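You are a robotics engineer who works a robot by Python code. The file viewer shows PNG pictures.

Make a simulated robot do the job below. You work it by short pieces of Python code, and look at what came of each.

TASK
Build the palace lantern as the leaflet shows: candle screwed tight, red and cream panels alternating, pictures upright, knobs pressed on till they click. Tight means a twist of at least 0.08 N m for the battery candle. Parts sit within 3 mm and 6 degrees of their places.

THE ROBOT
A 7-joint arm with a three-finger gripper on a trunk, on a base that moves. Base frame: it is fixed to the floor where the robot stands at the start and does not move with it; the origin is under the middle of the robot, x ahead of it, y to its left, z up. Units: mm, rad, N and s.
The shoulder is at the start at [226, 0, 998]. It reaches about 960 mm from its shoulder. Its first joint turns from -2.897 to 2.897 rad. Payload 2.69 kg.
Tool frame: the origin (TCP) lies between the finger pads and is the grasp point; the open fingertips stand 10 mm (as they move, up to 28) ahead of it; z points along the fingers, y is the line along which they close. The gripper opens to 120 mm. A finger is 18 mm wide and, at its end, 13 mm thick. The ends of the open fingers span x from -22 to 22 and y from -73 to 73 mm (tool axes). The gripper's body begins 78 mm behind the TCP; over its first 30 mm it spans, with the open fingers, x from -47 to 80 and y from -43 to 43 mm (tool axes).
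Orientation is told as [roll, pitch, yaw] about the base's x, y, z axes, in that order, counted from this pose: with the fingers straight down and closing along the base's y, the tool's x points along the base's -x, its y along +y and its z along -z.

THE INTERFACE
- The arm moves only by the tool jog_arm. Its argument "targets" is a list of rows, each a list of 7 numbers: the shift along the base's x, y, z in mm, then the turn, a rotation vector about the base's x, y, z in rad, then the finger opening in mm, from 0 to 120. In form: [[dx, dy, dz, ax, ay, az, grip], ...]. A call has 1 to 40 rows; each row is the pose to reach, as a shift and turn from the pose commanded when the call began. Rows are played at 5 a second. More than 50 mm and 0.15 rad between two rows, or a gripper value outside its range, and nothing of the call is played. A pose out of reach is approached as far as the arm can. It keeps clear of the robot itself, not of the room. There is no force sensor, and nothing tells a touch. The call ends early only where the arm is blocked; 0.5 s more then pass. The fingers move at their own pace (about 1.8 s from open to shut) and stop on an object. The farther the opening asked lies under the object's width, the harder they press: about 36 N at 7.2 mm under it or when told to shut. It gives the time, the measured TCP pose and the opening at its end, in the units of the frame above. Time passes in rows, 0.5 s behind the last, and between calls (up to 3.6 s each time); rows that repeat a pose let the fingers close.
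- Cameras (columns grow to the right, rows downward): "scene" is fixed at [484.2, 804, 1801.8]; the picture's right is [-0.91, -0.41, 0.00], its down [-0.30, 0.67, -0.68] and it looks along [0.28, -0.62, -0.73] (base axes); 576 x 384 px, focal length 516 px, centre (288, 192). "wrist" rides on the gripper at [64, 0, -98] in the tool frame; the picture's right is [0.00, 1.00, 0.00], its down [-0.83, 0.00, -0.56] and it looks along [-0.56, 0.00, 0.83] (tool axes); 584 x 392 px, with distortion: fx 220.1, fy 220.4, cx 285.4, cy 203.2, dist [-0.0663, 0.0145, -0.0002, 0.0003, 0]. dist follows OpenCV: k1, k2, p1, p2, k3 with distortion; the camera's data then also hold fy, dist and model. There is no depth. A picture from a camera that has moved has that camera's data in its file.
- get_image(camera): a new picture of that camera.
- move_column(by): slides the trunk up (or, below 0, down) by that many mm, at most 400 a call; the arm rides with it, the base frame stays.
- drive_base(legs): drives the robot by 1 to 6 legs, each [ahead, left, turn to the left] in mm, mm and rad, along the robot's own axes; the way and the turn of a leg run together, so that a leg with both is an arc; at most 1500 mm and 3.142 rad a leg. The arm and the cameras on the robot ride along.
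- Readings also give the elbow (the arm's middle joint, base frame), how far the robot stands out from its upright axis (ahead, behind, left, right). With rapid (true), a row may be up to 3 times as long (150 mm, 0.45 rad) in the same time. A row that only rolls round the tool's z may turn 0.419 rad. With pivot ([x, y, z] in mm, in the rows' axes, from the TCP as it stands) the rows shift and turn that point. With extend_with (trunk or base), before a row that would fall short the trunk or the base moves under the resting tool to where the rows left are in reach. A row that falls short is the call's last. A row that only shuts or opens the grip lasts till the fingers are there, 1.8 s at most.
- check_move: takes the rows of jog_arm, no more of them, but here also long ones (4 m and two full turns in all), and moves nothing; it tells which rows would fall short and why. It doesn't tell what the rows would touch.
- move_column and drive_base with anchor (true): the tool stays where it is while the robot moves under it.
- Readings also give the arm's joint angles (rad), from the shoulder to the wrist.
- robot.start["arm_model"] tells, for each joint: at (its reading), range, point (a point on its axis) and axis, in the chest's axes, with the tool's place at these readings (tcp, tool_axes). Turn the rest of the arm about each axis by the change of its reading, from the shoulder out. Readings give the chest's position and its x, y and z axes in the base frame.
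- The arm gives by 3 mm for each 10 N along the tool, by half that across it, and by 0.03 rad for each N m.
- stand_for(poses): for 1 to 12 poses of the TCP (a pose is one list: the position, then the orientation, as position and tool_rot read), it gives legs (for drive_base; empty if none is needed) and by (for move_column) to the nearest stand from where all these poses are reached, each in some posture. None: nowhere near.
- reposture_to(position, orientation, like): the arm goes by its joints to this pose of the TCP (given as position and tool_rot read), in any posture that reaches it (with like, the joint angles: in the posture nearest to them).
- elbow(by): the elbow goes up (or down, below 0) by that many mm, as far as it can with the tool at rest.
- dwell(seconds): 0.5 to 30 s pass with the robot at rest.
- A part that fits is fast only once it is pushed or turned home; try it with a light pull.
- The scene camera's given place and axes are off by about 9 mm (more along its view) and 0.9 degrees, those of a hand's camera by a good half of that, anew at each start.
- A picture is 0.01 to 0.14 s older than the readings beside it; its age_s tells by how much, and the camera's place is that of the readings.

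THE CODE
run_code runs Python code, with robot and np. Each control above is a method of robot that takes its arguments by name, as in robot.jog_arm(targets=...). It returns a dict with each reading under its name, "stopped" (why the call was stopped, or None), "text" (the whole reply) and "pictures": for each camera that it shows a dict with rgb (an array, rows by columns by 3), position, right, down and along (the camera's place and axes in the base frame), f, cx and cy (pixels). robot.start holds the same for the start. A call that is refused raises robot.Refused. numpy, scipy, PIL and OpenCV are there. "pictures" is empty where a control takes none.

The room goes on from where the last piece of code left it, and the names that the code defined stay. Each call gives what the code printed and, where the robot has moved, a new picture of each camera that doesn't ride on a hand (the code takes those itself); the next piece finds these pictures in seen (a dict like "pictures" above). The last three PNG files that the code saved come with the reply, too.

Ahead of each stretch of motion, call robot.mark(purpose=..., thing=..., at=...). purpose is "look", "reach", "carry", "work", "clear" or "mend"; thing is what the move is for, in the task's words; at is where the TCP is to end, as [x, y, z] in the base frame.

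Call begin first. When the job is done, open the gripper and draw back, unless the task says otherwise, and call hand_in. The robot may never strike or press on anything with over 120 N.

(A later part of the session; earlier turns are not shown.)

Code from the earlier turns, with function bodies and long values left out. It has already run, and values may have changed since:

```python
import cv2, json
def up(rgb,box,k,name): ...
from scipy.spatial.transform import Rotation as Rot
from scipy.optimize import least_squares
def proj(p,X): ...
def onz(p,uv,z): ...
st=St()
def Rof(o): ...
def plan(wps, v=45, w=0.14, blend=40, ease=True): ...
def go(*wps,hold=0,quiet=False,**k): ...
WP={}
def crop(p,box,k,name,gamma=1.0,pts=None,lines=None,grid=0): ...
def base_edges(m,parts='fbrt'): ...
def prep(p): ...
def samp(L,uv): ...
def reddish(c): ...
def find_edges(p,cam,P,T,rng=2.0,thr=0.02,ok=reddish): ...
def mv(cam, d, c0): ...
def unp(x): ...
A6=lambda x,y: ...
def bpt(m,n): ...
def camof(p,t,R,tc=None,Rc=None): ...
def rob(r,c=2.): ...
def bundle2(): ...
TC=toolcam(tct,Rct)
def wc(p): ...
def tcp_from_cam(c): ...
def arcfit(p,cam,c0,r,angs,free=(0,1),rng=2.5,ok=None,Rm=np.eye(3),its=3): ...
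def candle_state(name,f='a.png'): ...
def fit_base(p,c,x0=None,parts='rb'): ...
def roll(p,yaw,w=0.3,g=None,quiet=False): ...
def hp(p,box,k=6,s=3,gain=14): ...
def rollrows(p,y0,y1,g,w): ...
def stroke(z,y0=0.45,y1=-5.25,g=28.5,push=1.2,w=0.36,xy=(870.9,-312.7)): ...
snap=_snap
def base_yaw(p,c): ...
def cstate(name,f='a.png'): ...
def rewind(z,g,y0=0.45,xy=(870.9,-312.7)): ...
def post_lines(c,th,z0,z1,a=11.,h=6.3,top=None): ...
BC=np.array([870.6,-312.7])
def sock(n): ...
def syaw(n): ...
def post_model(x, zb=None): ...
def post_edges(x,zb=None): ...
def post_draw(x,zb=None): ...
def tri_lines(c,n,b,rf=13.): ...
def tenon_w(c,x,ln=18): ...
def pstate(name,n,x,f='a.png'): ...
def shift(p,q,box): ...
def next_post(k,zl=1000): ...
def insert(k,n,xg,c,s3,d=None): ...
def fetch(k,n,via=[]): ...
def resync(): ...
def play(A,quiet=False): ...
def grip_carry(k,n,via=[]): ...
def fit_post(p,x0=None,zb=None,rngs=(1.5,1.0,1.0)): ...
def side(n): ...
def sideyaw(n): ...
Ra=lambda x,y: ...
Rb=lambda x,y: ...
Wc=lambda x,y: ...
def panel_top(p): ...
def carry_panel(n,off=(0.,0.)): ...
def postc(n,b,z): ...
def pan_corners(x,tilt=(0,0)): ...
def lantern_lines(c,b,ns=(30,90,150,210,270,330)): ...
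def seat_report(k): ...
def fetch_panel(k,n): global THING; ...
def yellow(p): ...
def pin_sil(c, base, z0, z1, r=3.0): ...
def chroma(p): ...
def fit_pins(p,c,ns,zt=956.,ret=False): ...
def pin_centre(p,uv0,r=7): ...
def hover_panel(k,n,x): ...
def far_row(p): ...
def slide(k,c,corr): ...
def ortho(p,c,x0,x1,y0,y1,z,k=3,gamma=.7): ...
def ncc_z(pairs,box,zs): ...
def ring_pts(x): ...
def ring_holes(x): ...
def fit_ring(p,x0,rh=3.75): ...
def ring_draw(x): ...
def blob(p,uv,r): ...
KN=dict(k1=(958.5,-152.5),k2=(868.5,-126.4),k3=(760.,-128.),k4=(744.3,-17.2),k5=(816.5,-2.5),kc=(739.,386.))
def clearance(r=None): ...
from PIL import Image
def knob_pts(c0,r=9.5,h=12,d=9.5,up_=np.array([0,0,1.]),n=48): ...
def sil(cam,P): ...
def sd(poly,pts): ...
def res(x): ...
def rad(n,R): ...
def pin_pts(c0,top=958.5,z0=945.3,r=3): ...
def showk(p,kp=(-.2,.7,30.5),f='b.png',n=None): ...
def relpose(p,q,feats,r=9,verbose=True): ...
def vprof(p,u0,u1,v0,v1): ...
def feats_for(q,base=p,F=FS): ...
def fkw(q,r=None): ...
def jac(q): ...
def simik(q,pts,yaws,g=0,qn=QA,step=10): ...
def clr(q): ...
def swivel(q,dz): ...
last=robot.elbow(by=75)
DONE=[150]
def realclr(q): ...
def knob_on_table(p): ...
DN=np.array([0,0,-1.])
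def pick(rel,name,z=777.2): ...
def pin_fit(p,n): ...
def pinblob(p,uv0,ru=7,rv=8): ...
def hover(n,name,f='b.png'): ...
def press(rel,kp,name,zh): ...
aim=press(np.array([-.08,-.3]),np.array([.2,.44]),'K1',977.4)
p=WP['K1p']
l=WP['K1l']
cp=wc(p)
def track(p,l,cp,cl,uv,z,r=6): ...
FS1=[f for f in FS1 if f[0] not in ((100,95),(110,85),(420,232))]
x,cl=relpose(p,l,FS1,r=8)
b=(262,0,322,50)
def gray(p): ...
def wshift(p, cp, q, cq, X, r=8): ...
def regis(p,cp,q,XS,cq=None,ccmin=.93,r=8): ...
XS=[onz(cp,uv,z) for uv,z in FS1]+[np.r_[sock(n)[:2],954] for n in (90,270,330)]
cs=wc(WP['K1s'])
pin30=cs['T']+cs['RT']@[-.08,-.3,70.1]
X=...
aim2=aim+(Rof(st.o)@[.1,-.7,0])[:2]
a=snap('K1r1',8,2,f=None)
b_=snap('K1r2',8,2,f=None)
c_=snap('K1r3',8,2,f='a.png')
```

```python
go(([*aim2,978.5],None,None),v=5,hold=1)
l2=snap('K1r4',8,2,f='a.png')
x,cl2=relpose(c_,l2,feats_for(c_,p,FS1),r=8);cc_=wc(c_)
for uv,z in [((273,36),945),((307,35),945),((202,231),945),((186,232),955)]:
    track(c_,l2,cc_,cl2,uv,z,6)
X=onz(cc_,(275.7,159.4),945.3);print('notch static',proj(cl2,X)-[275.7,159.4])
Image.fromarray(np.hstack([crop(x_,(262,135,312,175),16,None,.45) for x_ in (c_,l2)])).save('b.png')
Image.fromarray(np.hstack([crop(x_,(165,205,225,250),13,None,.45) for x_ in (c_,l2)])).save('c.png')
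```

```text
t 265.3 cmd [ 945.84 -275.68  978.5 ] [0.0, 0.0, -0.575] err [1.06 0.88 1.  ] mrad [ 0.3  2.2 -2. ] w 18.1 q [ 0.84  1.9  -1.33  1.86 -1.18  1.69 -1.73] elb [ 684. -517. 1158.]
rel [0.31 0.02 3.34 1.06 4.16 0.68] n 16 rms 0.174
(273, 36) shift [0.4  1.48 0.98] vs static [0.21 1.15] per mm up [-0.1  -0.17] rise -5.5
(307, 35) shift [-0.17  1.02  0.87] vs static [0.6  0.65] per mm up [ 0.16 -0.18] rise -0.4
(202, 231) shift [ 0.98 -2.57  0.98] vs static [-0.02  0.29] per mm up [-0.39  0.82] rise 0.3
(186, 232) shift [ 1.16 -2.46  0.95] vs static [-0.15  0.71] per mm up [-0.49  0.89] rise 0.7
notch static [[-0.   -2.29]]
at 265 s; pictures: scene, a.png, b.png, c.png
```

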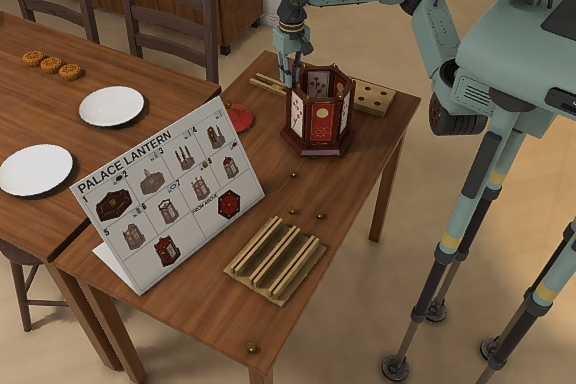

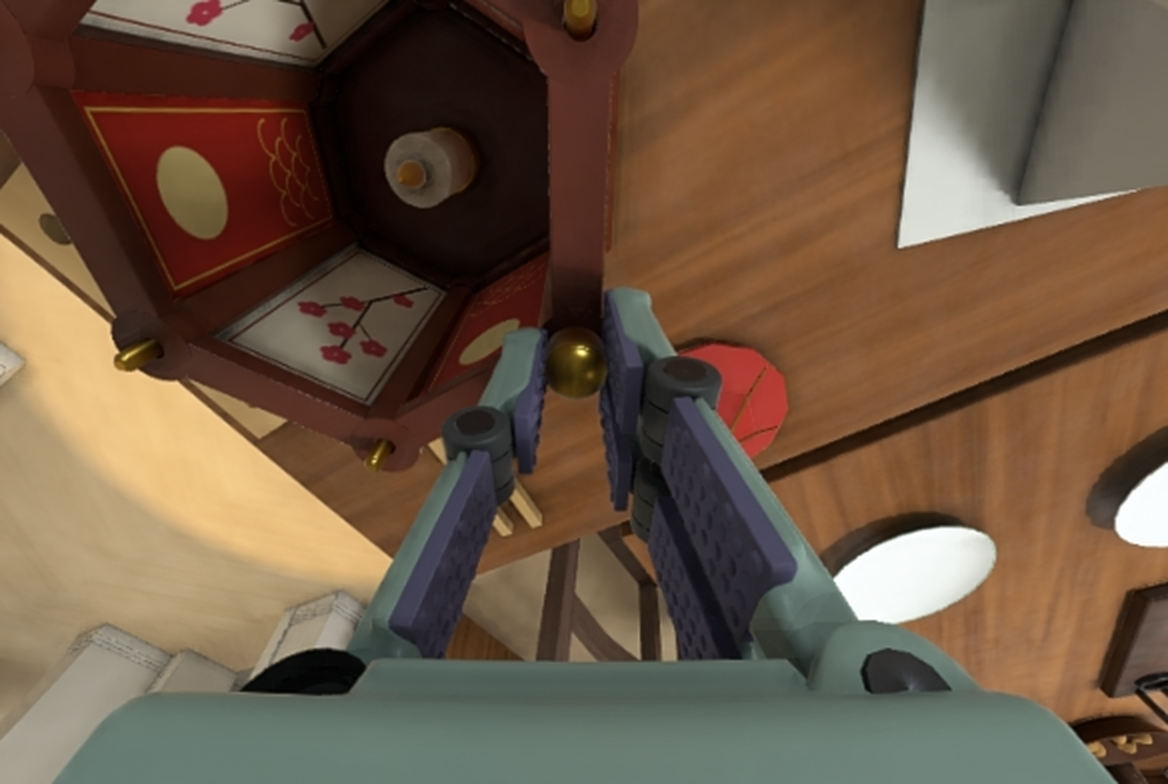

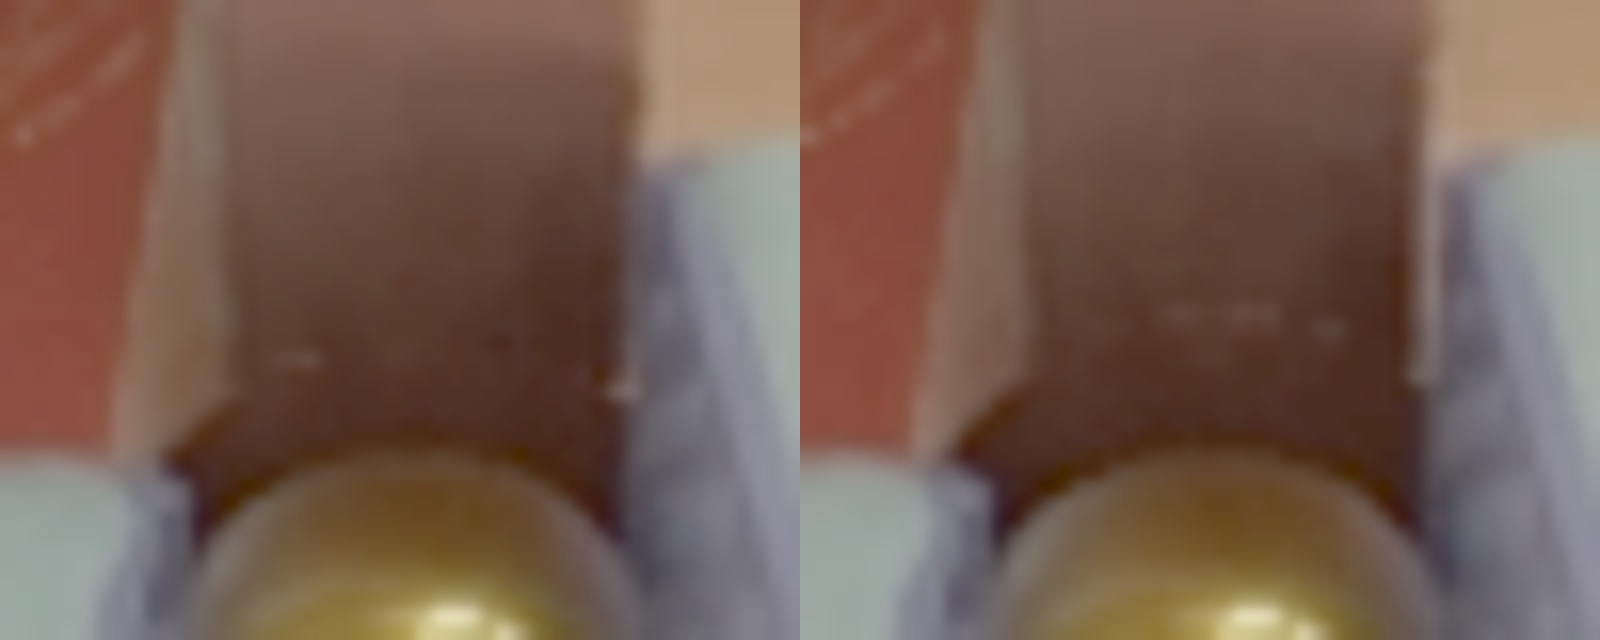

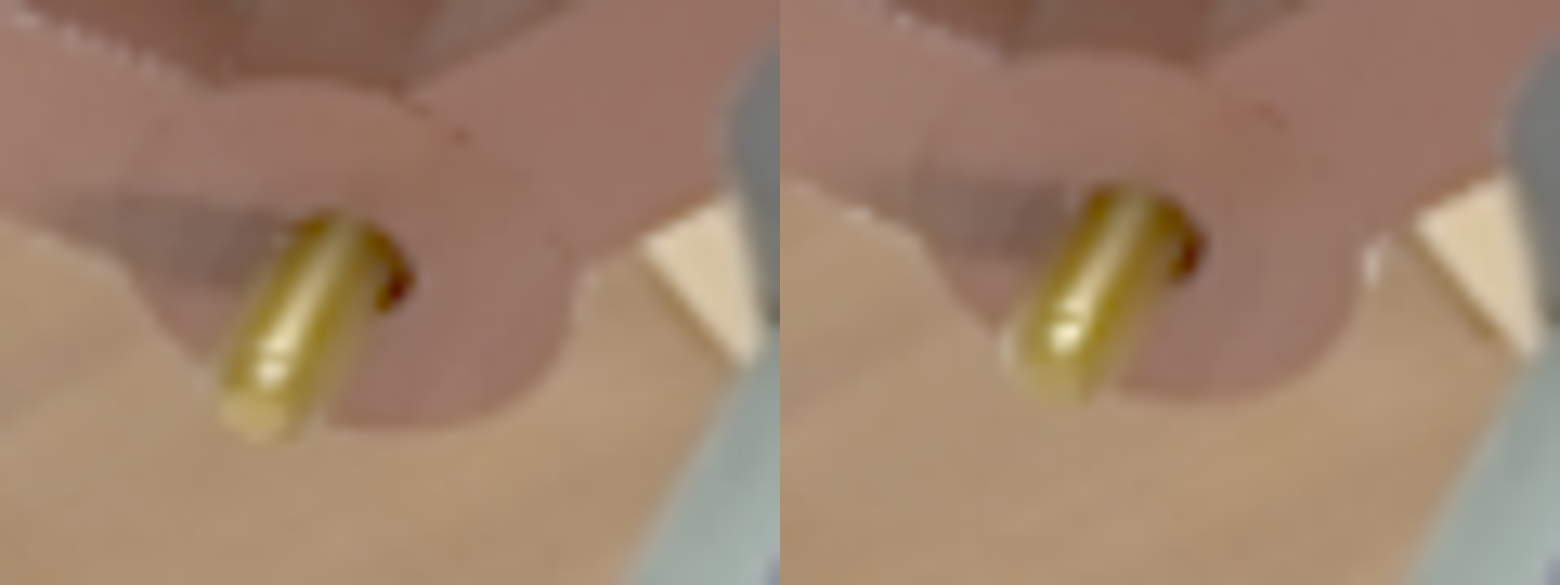

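```python
go(([*aim2,974.3],None,None),v=5,quiet=True)
go((None,None,23),([*aim2,978.6],None,23),v=5,quiet=True)
go((None,None,8),hold=3)
g=snap('K1r5',8,2,f=None)
go(([*aim2,974.3],None,None),v=2.5)
b_=snap('K1r6',8,2,f=None)
go(([*aim2,969.5],None,None),v=2.5)
c_=snap('K1r7',8,2,f='a.png')
F_=feats_for(l,p,FS1)
for q_ in (g,b_,c_):
    x,_=relpose(l,q_,F_,r=8,verbose=False);print('cmd dz',round(q_['cmd'][0][2]-979.4,1),'real',x.round(2),'knob shift',shift(l,q_,(278,170,299,192)).round(2),q_['width'])
Image.fromarray(np.hstack([crop(x_,(258,130,318,210),9,None,.6) for x_ in (g,b_,c_)])).save('b.png')
```

```text
t 268.5 cmd [ 945.84 -275.68  978.6 ] [0.0, 0.0, -0.575] err [2.26 0.58 0.3 ] mrad [ 0.3  2.2 -2. ] w 18.2 q [ 0.84  1.9  -1.33  1.86 -1.18  1.69 -1.73] elb [ 684. -519. 1155.]
t 269.1 cmd [ 945.84 -275.68  974.3 ] [0.0, 0.0, -0.575] err [2.06 0.68 4.5 ] mrad [ 0.8 -0.5 -2. ] w 18.2 q [ 0.84  1.9  -1.33  1.86 -1.18  1.69 -1.73] elb [ 685. -517. 1155.]
t 270.0 cmd [ 945.84 -275.68  969.5 ] [0.0, 0.0, -0.575] err [0.56 0.98 8.  ] mrad [ 0.6 -6.4 -3. ] w 18.2 q [ 0.84  1.9  -1.33  1.86 -1.19  1.69 -1.72] elb [ 686. -518. 1158.]
cmd dz -0.8 real [-0.21 -0.36 -1.67 -0.02 -0.9  -0.06] knob shift [ 0.24 -1.07  0.99] 18.2
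cmd dz -5.1 real [-0.4  -0.31 -1.71  0.23 -2.86 -0.36] knob shift [ 0.25 -1.05  0.99] 18.2
cmd dz -9.9 real [-0.73 -0.05 -2.56 -0.15 -5.75 -1.55] knob shift [0.26 0.3  0.98] 18.2
at 270 s; pictures: scene, a.png, b.png
```

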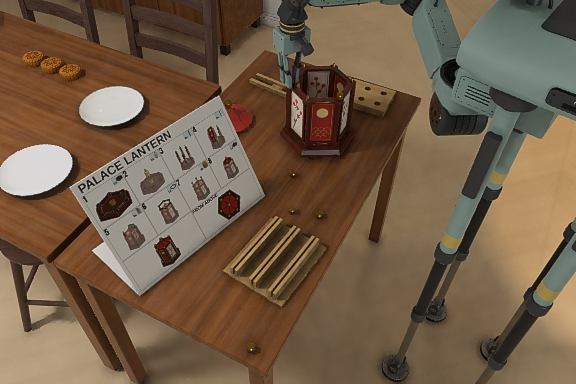

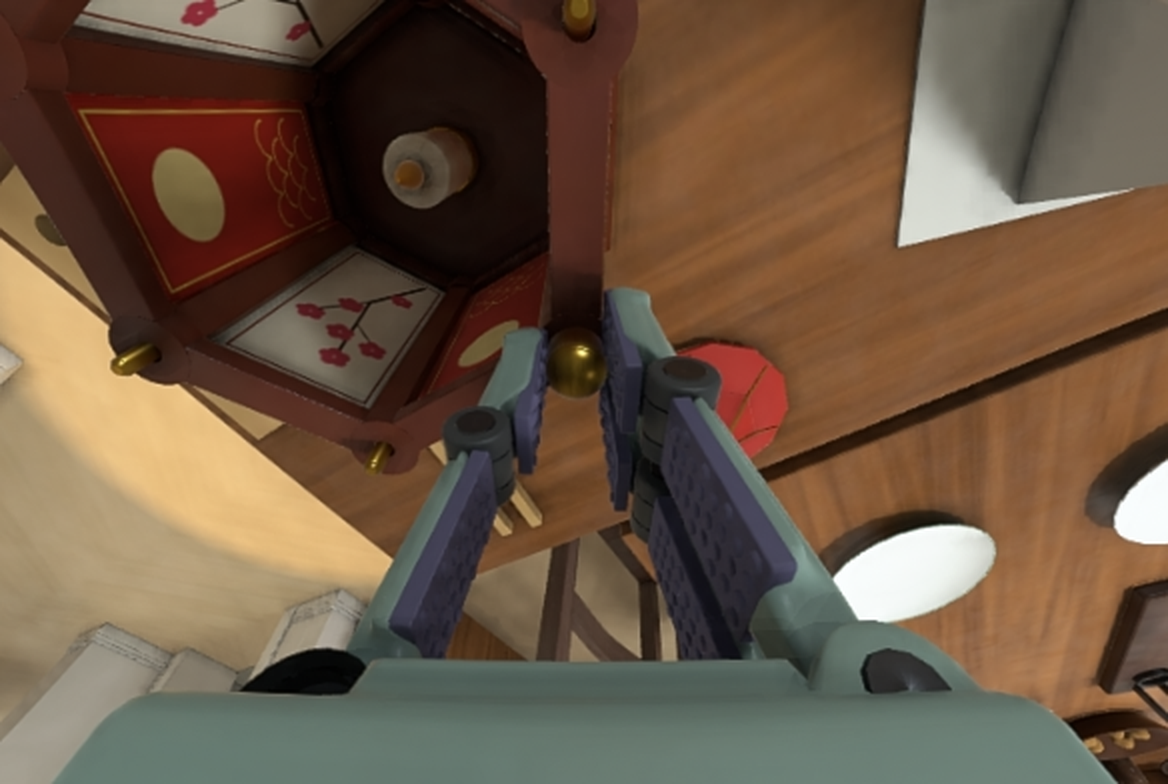

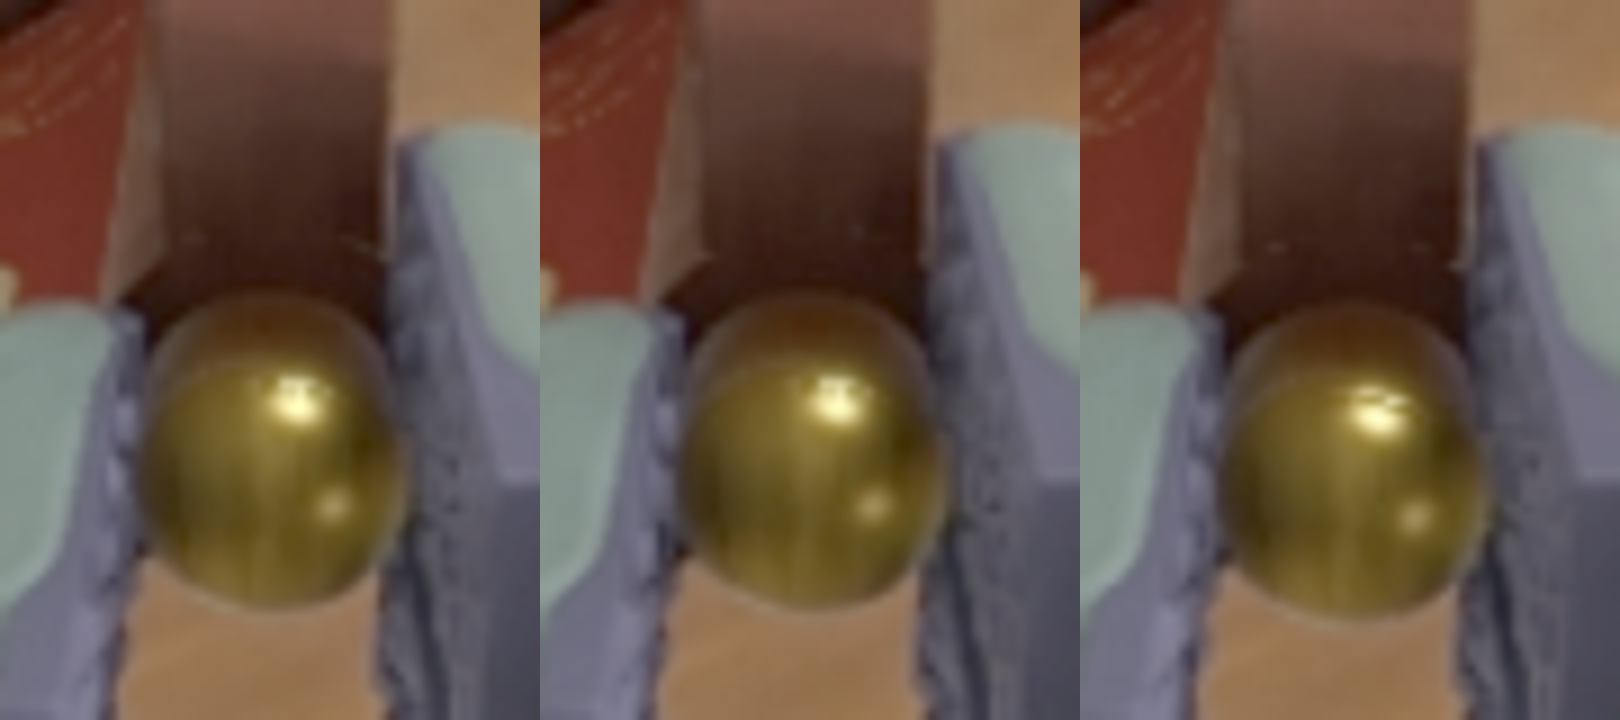

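```python
go(([*aim2,981],None,None),v=5,hold=1)
l2=snap('K1r8',8,2,f='a.png')
x,cl2=relpose(c_,l2,feats_for(c_,p,FS1),r=8);cc_=wc(c_)
for uv,z in [((273,36),945),((307,35),945),((202,231),945),((186,232),955)]:
    track(c_,l2,cc_,cl2,uv,z,6)
X=onz(cc_,(275.7,159.4),945.3);print('notch static',proj(cl2,X)-[275.7,159.4],shift(c_,l2,(278,170,299,192)).round(2))
Image.fromarray(np.hstack([crop(x_,(262,135,312,175),16,None,.45) for x_ in (c_,l2)])).save('b.png')
Image.fromarray(np.hstack([crop(x_,(165,205,225,250),13,None,.45) for x_ in (c_,l2)])).save('c.png')
```

```text
t 271.0 cmd [ 945.84 -275.68  981.  ] [0.0, 0.0, -0.575] err [ 0.76  1.38 -1.5 ] mrad [ 0.8 -0.5 -2. ] w 18.2 q [ 0.84  1.91 -1.33  1.86 -1.18  1.7  -1.73] elb [ 686. -516. 1158.]
rel [ 0.27 -0.27  3.27 -0.15  4.89  1.9 ] n 15 rms 0.111
(273, 36) shift [-0.09 -0.84  0.99] vs static [-1.06 -0.83] per mm up [-0.09 -0.17] rise 6.4
(307, 35) shift [ 2.03 -3.62  0.88] vs static [ 1.96 -3.7 ] per mm up [ 0.17 -0.18] rise 16.6
(202, 231) shift [-0.22 -0.72  0.99] vs static [-1.45  2.31] per mm up [-0.38  0.81] rise 3.0
(186, 232) shift [ 0.7  -2.71  0.92] vs static [-0.84  0.65] per mm up [-0.48  0.88] rise 1.0
notch static [[ 0.48 -2.41]] [-0.01  0.13  1.  ]
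at 271 s; pictures: scene, a.png, b.png, c.png
```

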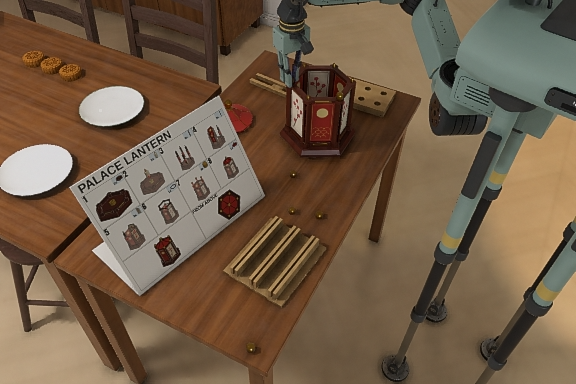

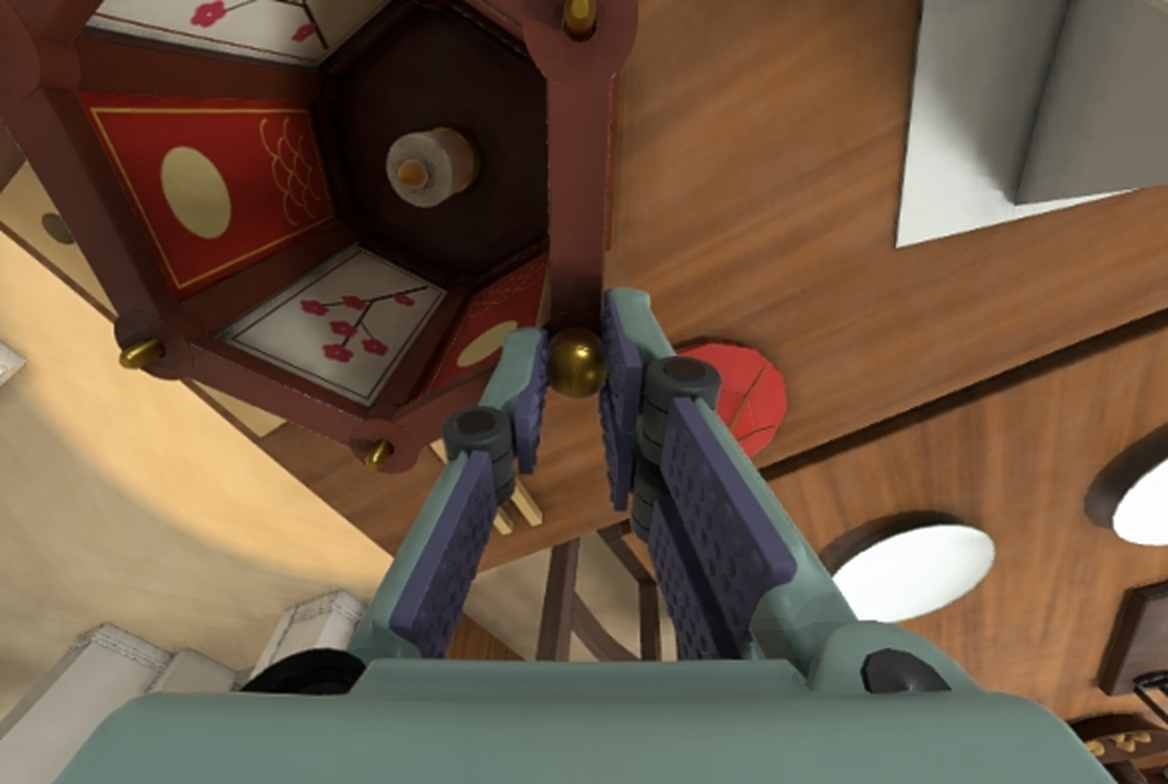

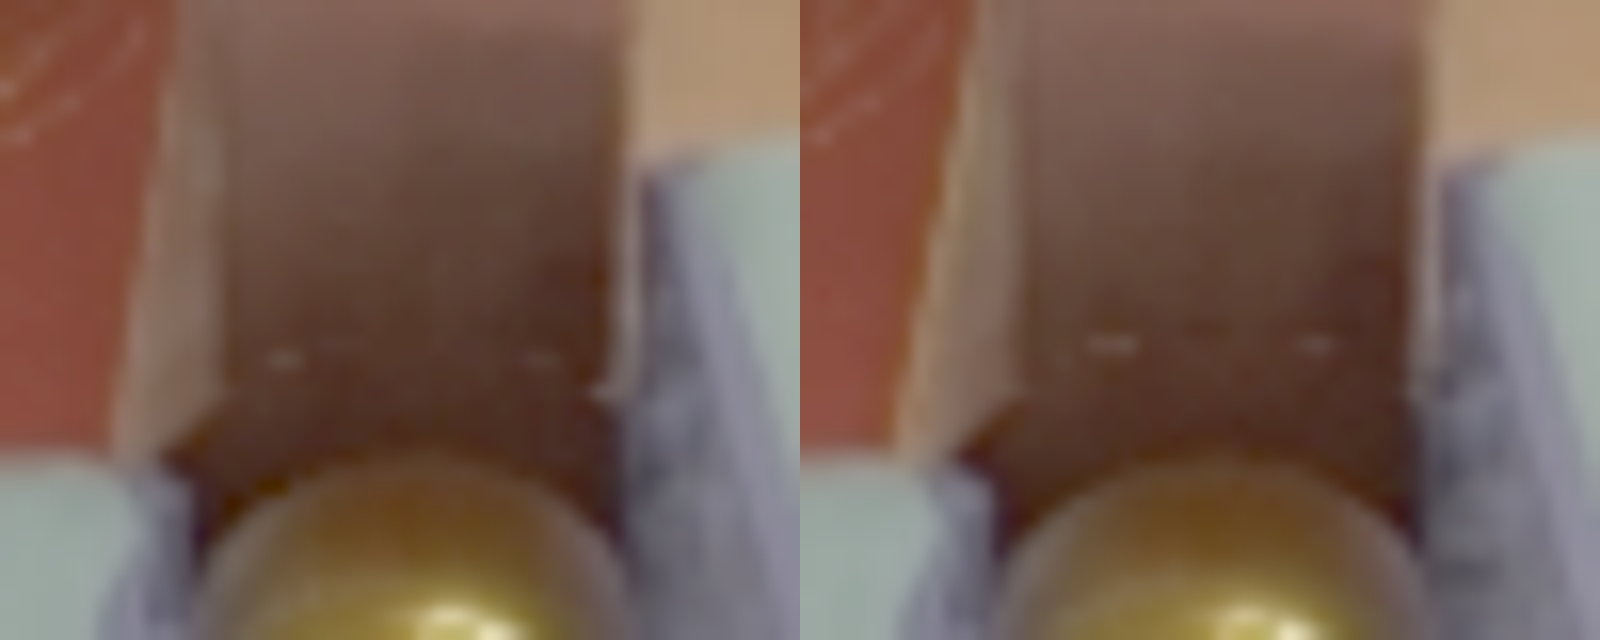

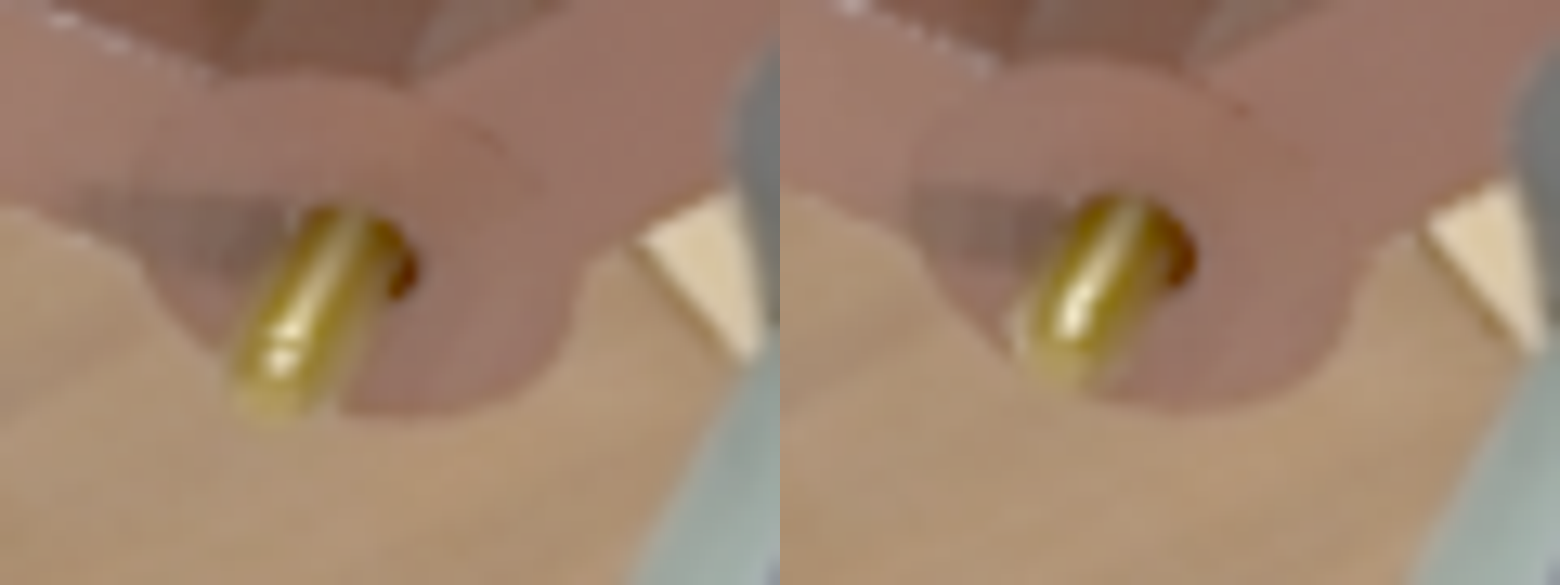

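```python
DONE.append(30)
robot.mark(purpose='work',thing='knob',at=[*aim2,975])
go(([*aim2,975],None,None),v=4,quiet=True)
robot.mark(purpose='clear',thing='knob',at=[*aim2,1005])
go((None,None,30),quiet=True)
KN['k2']=(869.2,-126.4)
robot.mark(purpose='reach',thing='knob',at=[*KN['k2'],779])
o=simik(last['joint angles'],[[*KN['k2'],1005],[*KN['k2'],812],[*KN['k2'],779]],[-.575,-.3,-.3,-.3]);print([realclr(x_) for x_ in o])
go(([*aim2,1010],None,32),([875,-140,1008],-.3,32),([*KN['k2'],930],-.3,32),([*KN['k2'],812],None,32),blend=30);print(realclr(last['joint angles']))
o=simik(last['joint angles'],[[*KN['k2'],779]],[-.3]*2);print(realclr(o[0]))
def look_knob(name):
    p=snap(name,8,2,f='a.png');rel,cc=knob_on_table(p);print(rel,cc)
    uv=proj(TC,rel-[0,0,10])[0];b=(int(uv[0])-30,int(uv[1])-30,int(uv[0])+30,int(uv[1])+30)
    Image.fromarray(np.hstack([crop(p,b,10,None,.6),crop(p,b,10,None,.6,lines=[sil(TC,knob_pts(rel,9.4,9.5,9.4,DN))])])).save('b.png');return rel
rel=look_knob('K2h')
```

```text
[(np.float64(253.0), array([ 768., -405., 1204.]), array([ 795., -351.,  958.])), (np.float64(108.0), array([ 853., -205., 1062.]), array([ 875., -228.,  958.])), (np.float64(80.0), array([ 854., -205., 1032.]), array([ 875., -228.,  958.]))]
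t 274.9 cmd [ 869.2 -126.4  812. ] [0.0, 0.0, -0.3] err [ 1.1  0.3 -0.8] mrad [ 2.7  5.4 -3. ] w 31.9 q [ 0.57  1.72 -1.61  2.2  -1.46  1.45 -1.47] elb [ 766. -469. 1089.]
(np.float64(103.0), array([ 854., -212., 1058.]), array([ 875., -228.,  958.]))
(np.float64(75.0), array([ 853., -212., 1028.]), array([ 875., -228.,  958.]))
[-0.71  0.06 65.52] 0.9313541121853677
at 275 s; pictures: scene, a.png, b.png
```

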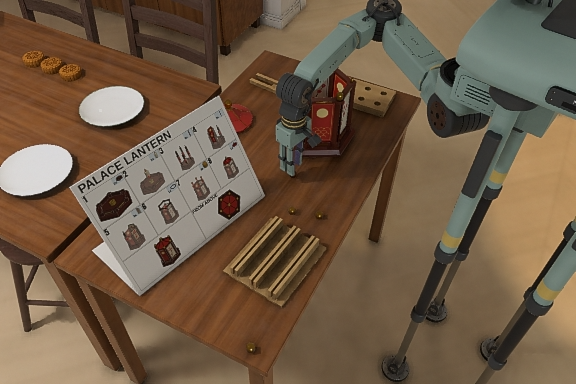

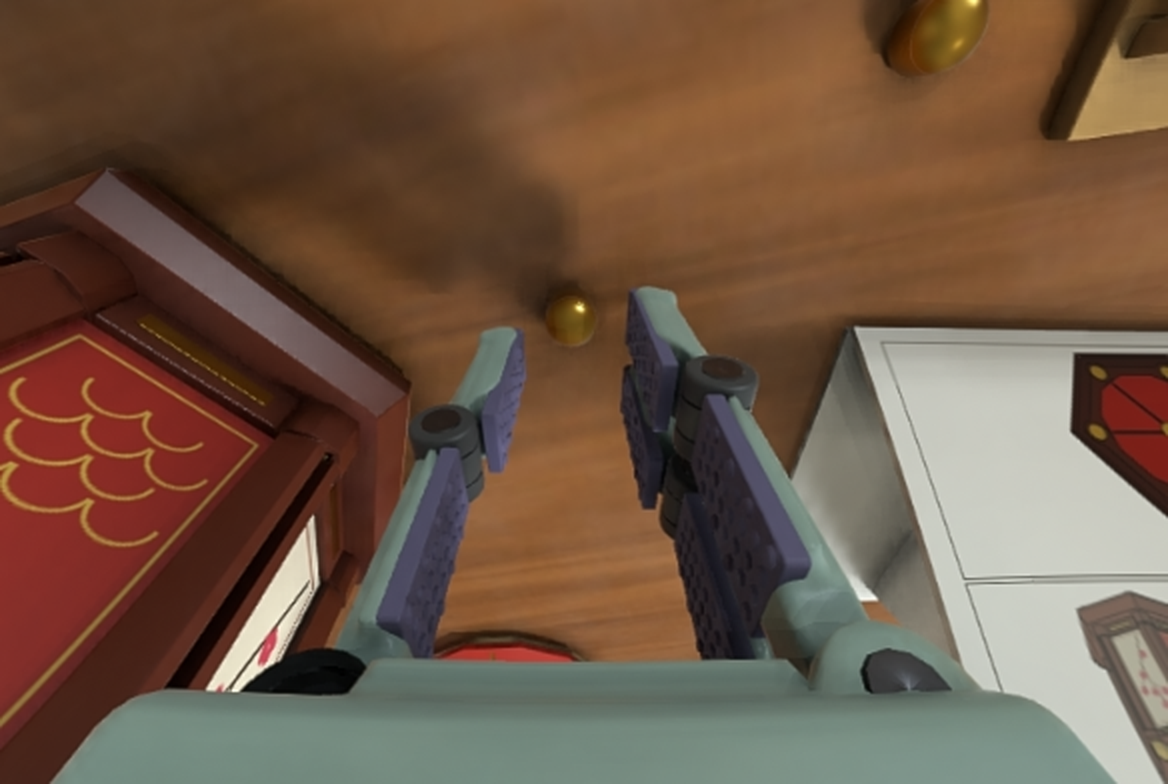

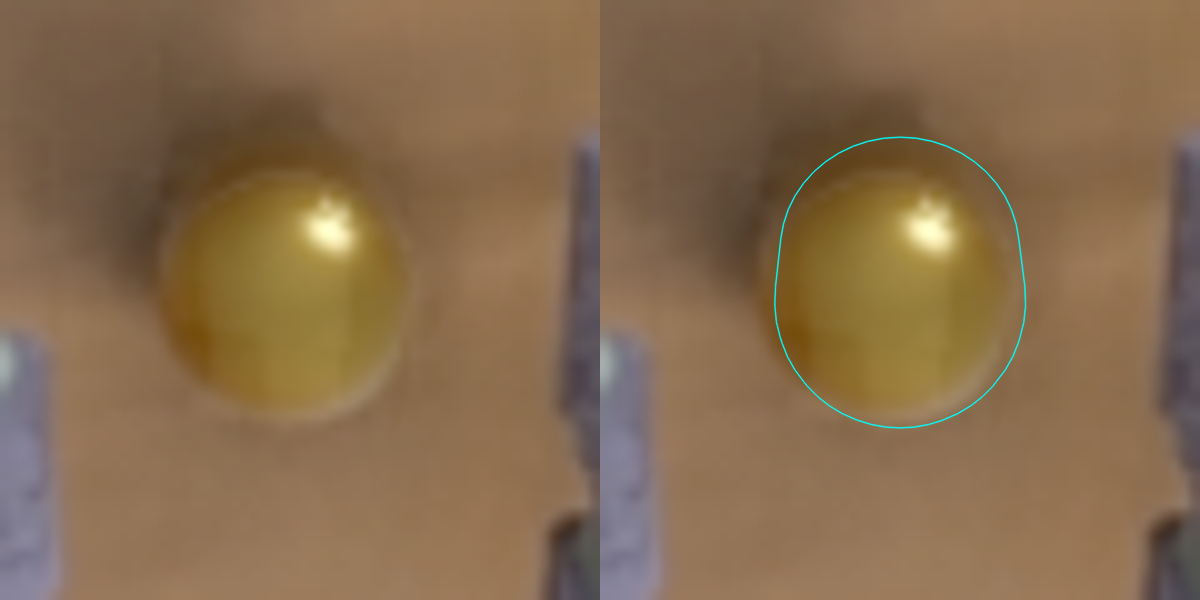

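```python
pick(np.array([-.4,-.95]),'K2g',779.2)
s_=sock(90)[:2];robot.mark(purpose='carry',thing='knob',at=[*s_,979])
go(([*st.p[:2],965],None,None),([872,-168,1026],None,None),([*s_,1023],None,None),blend=40)
rel,kp=hover(90,'K2s')
```

```text
t 275.7 cmd [ 869.34 -127.96  779.2 ] [0.0, 0.0, -0.3] err [ 0.86  1.56 -0.2 ] mrad [ 4.6  4.8 -3. ] w 30.0 q [ 0.56  1.69 -1.69  2.2  -1.54  1.41 -1.46] elb [ 772. -470. 1074.]
t 277.7 cmd [ 869.34 -127.96  779.2 ] [0.0, 0.0, -0.3] err [1.46 0.56 0.3 ] mrad [ 4.1  2.9 -3. ] w 18.8 q [ 0.56  1.69 -1.68  2.2  -1.54  1.41 -1.46] elb [ 772. -470. 1074.]
in hand vs first knob [ 1.22 -1.53  0.92]
t 279.8 cmd [ 875.34 -227.83 1023.  ] [0.0, 0.0, -0.3] err [1.96 1.23 0.2 ] mrad [ 0.7 -1.3 -3. ] w 18.8 q [ 0.83  1.87 -1.13  2.02 -1.09  1.81 -1.76] elb [ 689. -515. 1157.]
pin [ 875.69 -226.57  952.  ] nominal [ 875.3 -227.8] area 102.0 rel [ 1.21 -0.8  70.81] knob [ 0.89  1.32 30.5 ] 0.93 T [ 877.1 -226.3 1022.8]
at 280 s; pictures: scene, a.png, b.png
```

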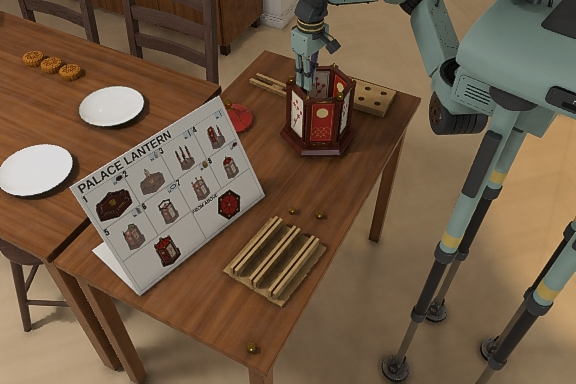

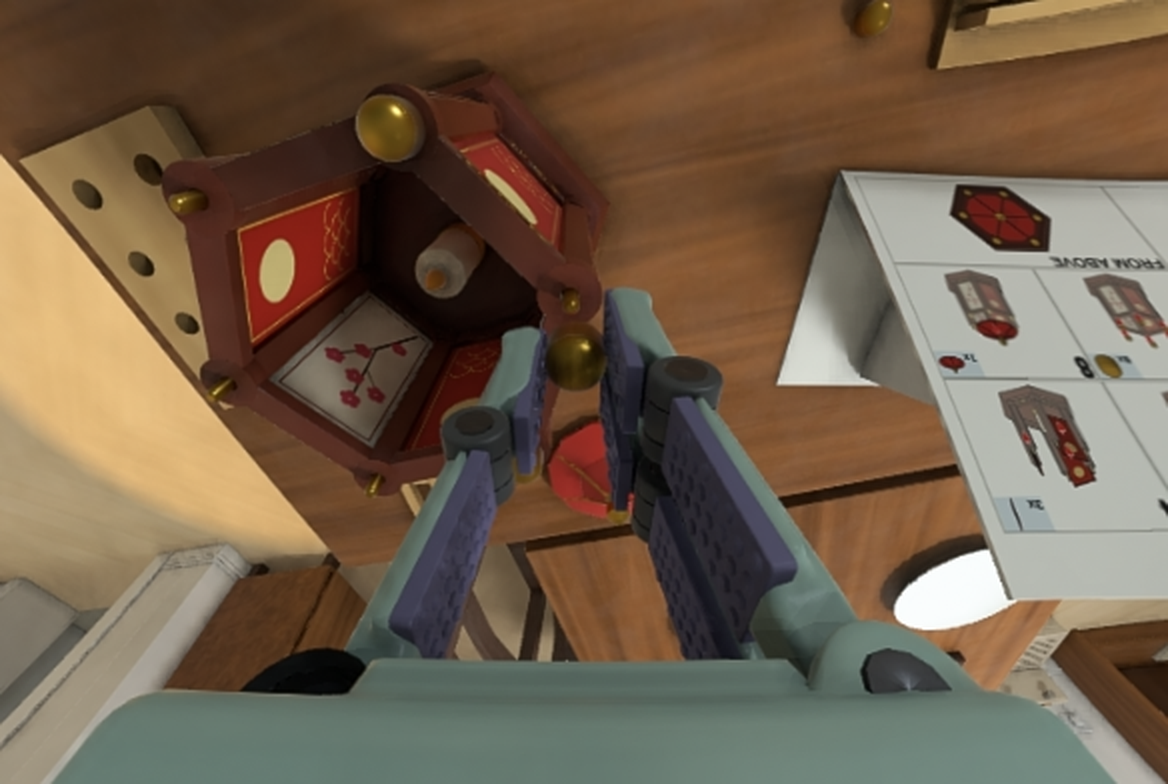

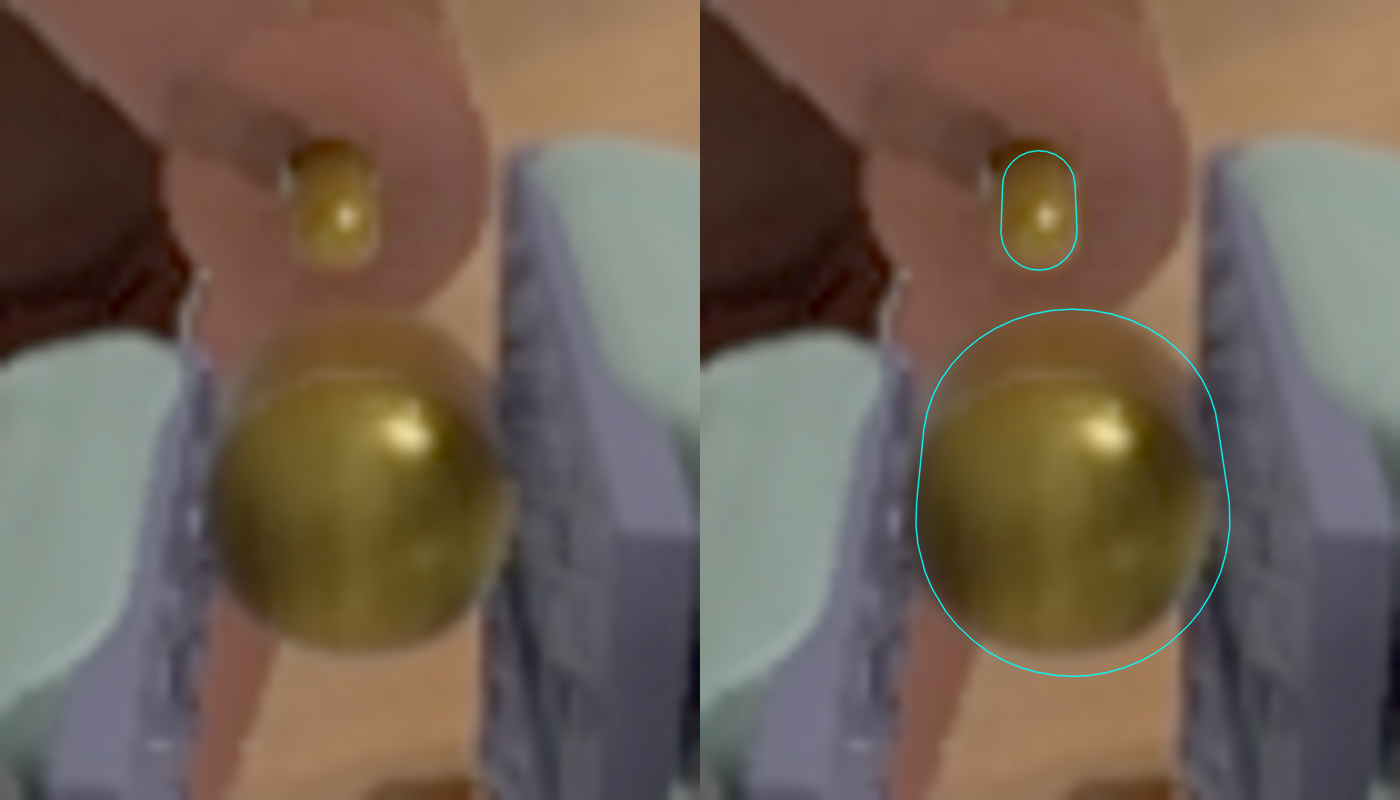

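```python
KB=(278,168,299,192)
def ringrise(p,l,n):
    # hand travel from things that stand still, then rise of the ring's bosses
    cp=wc(p);g=gray(p);m=np.zeros(g.shape,np.uint8);m[8:320,8:576]=255
    hull=cv2.convexHull(proj(cp,np.array([[*(BC+118*np.array([np.cos(a),np.sin(a)])),z] for a in np.linspace(0,6.3,24) for z in (750,965)])).clip(-500,1100).astype(np.int32));cv2.fillConvexPoly(m,hull,0)
    cv2.fillConvexPoly(m,np.array([[240,135],[340,135],[470,330],[140,330]],np.int32),0)
    return m
def press(rel,kp,name,zh,depth=9.5):
    d=Rof(st.o)@np.r_[rel[:2]-kp[:2],0];aim=st.p[:2]+d[:2]
    robot.mark(purpose='work',thing='knob',at=[*aim,zh])
    A=plan([([*aim,998],None,None),([*aim,zh+9],None,None)],v=12,blend=5,ease=False)
    tail=np.repeat(A[-1:],7,0);tail[:,2]=zh+np.array([3,-1,-4,-6.5,-8.5,-depth,-depth]);play(np.r_[A,tail])
    p=snap(name+'p',8,2,f=None);zp=wc(p)['T'][2];sl=shift(WP[name+'s'],p,KB)
    print('z pressed',zp.round(1),'load ~',((zp-st.p[2])/.3).round(0),'N  slip px',sl.round(2))
    return aim,zp
def pull(name,aim,z):
    p=WP[name+'p'];go(([*aim,z],None,None),v=5,hold=1)
    l=snap(name+'l',8,2,f='a.png');print('pulled',wc(l)['T'][2].round(1),'slip in pull',shift(p,l,KB).round(2))
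    Image.fromarray(np.hstack([crop(x_,(248,130,328,210),9,None,.5) for x_ in (p,l)])).save('b.png')
    up(np.clip(128+2*(l['rgb'].astype(int)-p['rgb']),0,255).astype(np.uint8),None,2,'c.png')
aim,zp=press(np.array([1.2,-1.5]),np.array([.3,.45]),'K2',979.7)
if zp-st.p[2]>7: pull('K2',aim,zp+3.5)
```

```text
t 281.8 cmd [ 873.91 -229.43  970.2 ] [0.0, 0.0, -0.3] err [ 0.99 -0.37  7.4 ] mrad [ 2.  -3.8 -4. ] w 18.2 q [ 0.85  1.81 -1.2   2.1  -1.17  1.75 -1.74] elb [ 684. -530. 1134.]
z pressed 977.8 load ~ 25.0 N  slip px [0.1  1.31 0.98]
t 282.9 cmd [ 873.91 -229.43  981.27] [0.0, 0.0, -0.3] err [ 1.89  0.83 -1.27] mrad [ 0.  0. -3.] w 18.2 q [ 0.84  1.82 -1.19  2.1  -1.16  1.76 -1.74] elb [ 685. -524. 1135.]
pulled 980.1 slip in pull [-0.06  0.01  0.99]
at 283 s; pictures: scene, a.png, b.png, c.png
```

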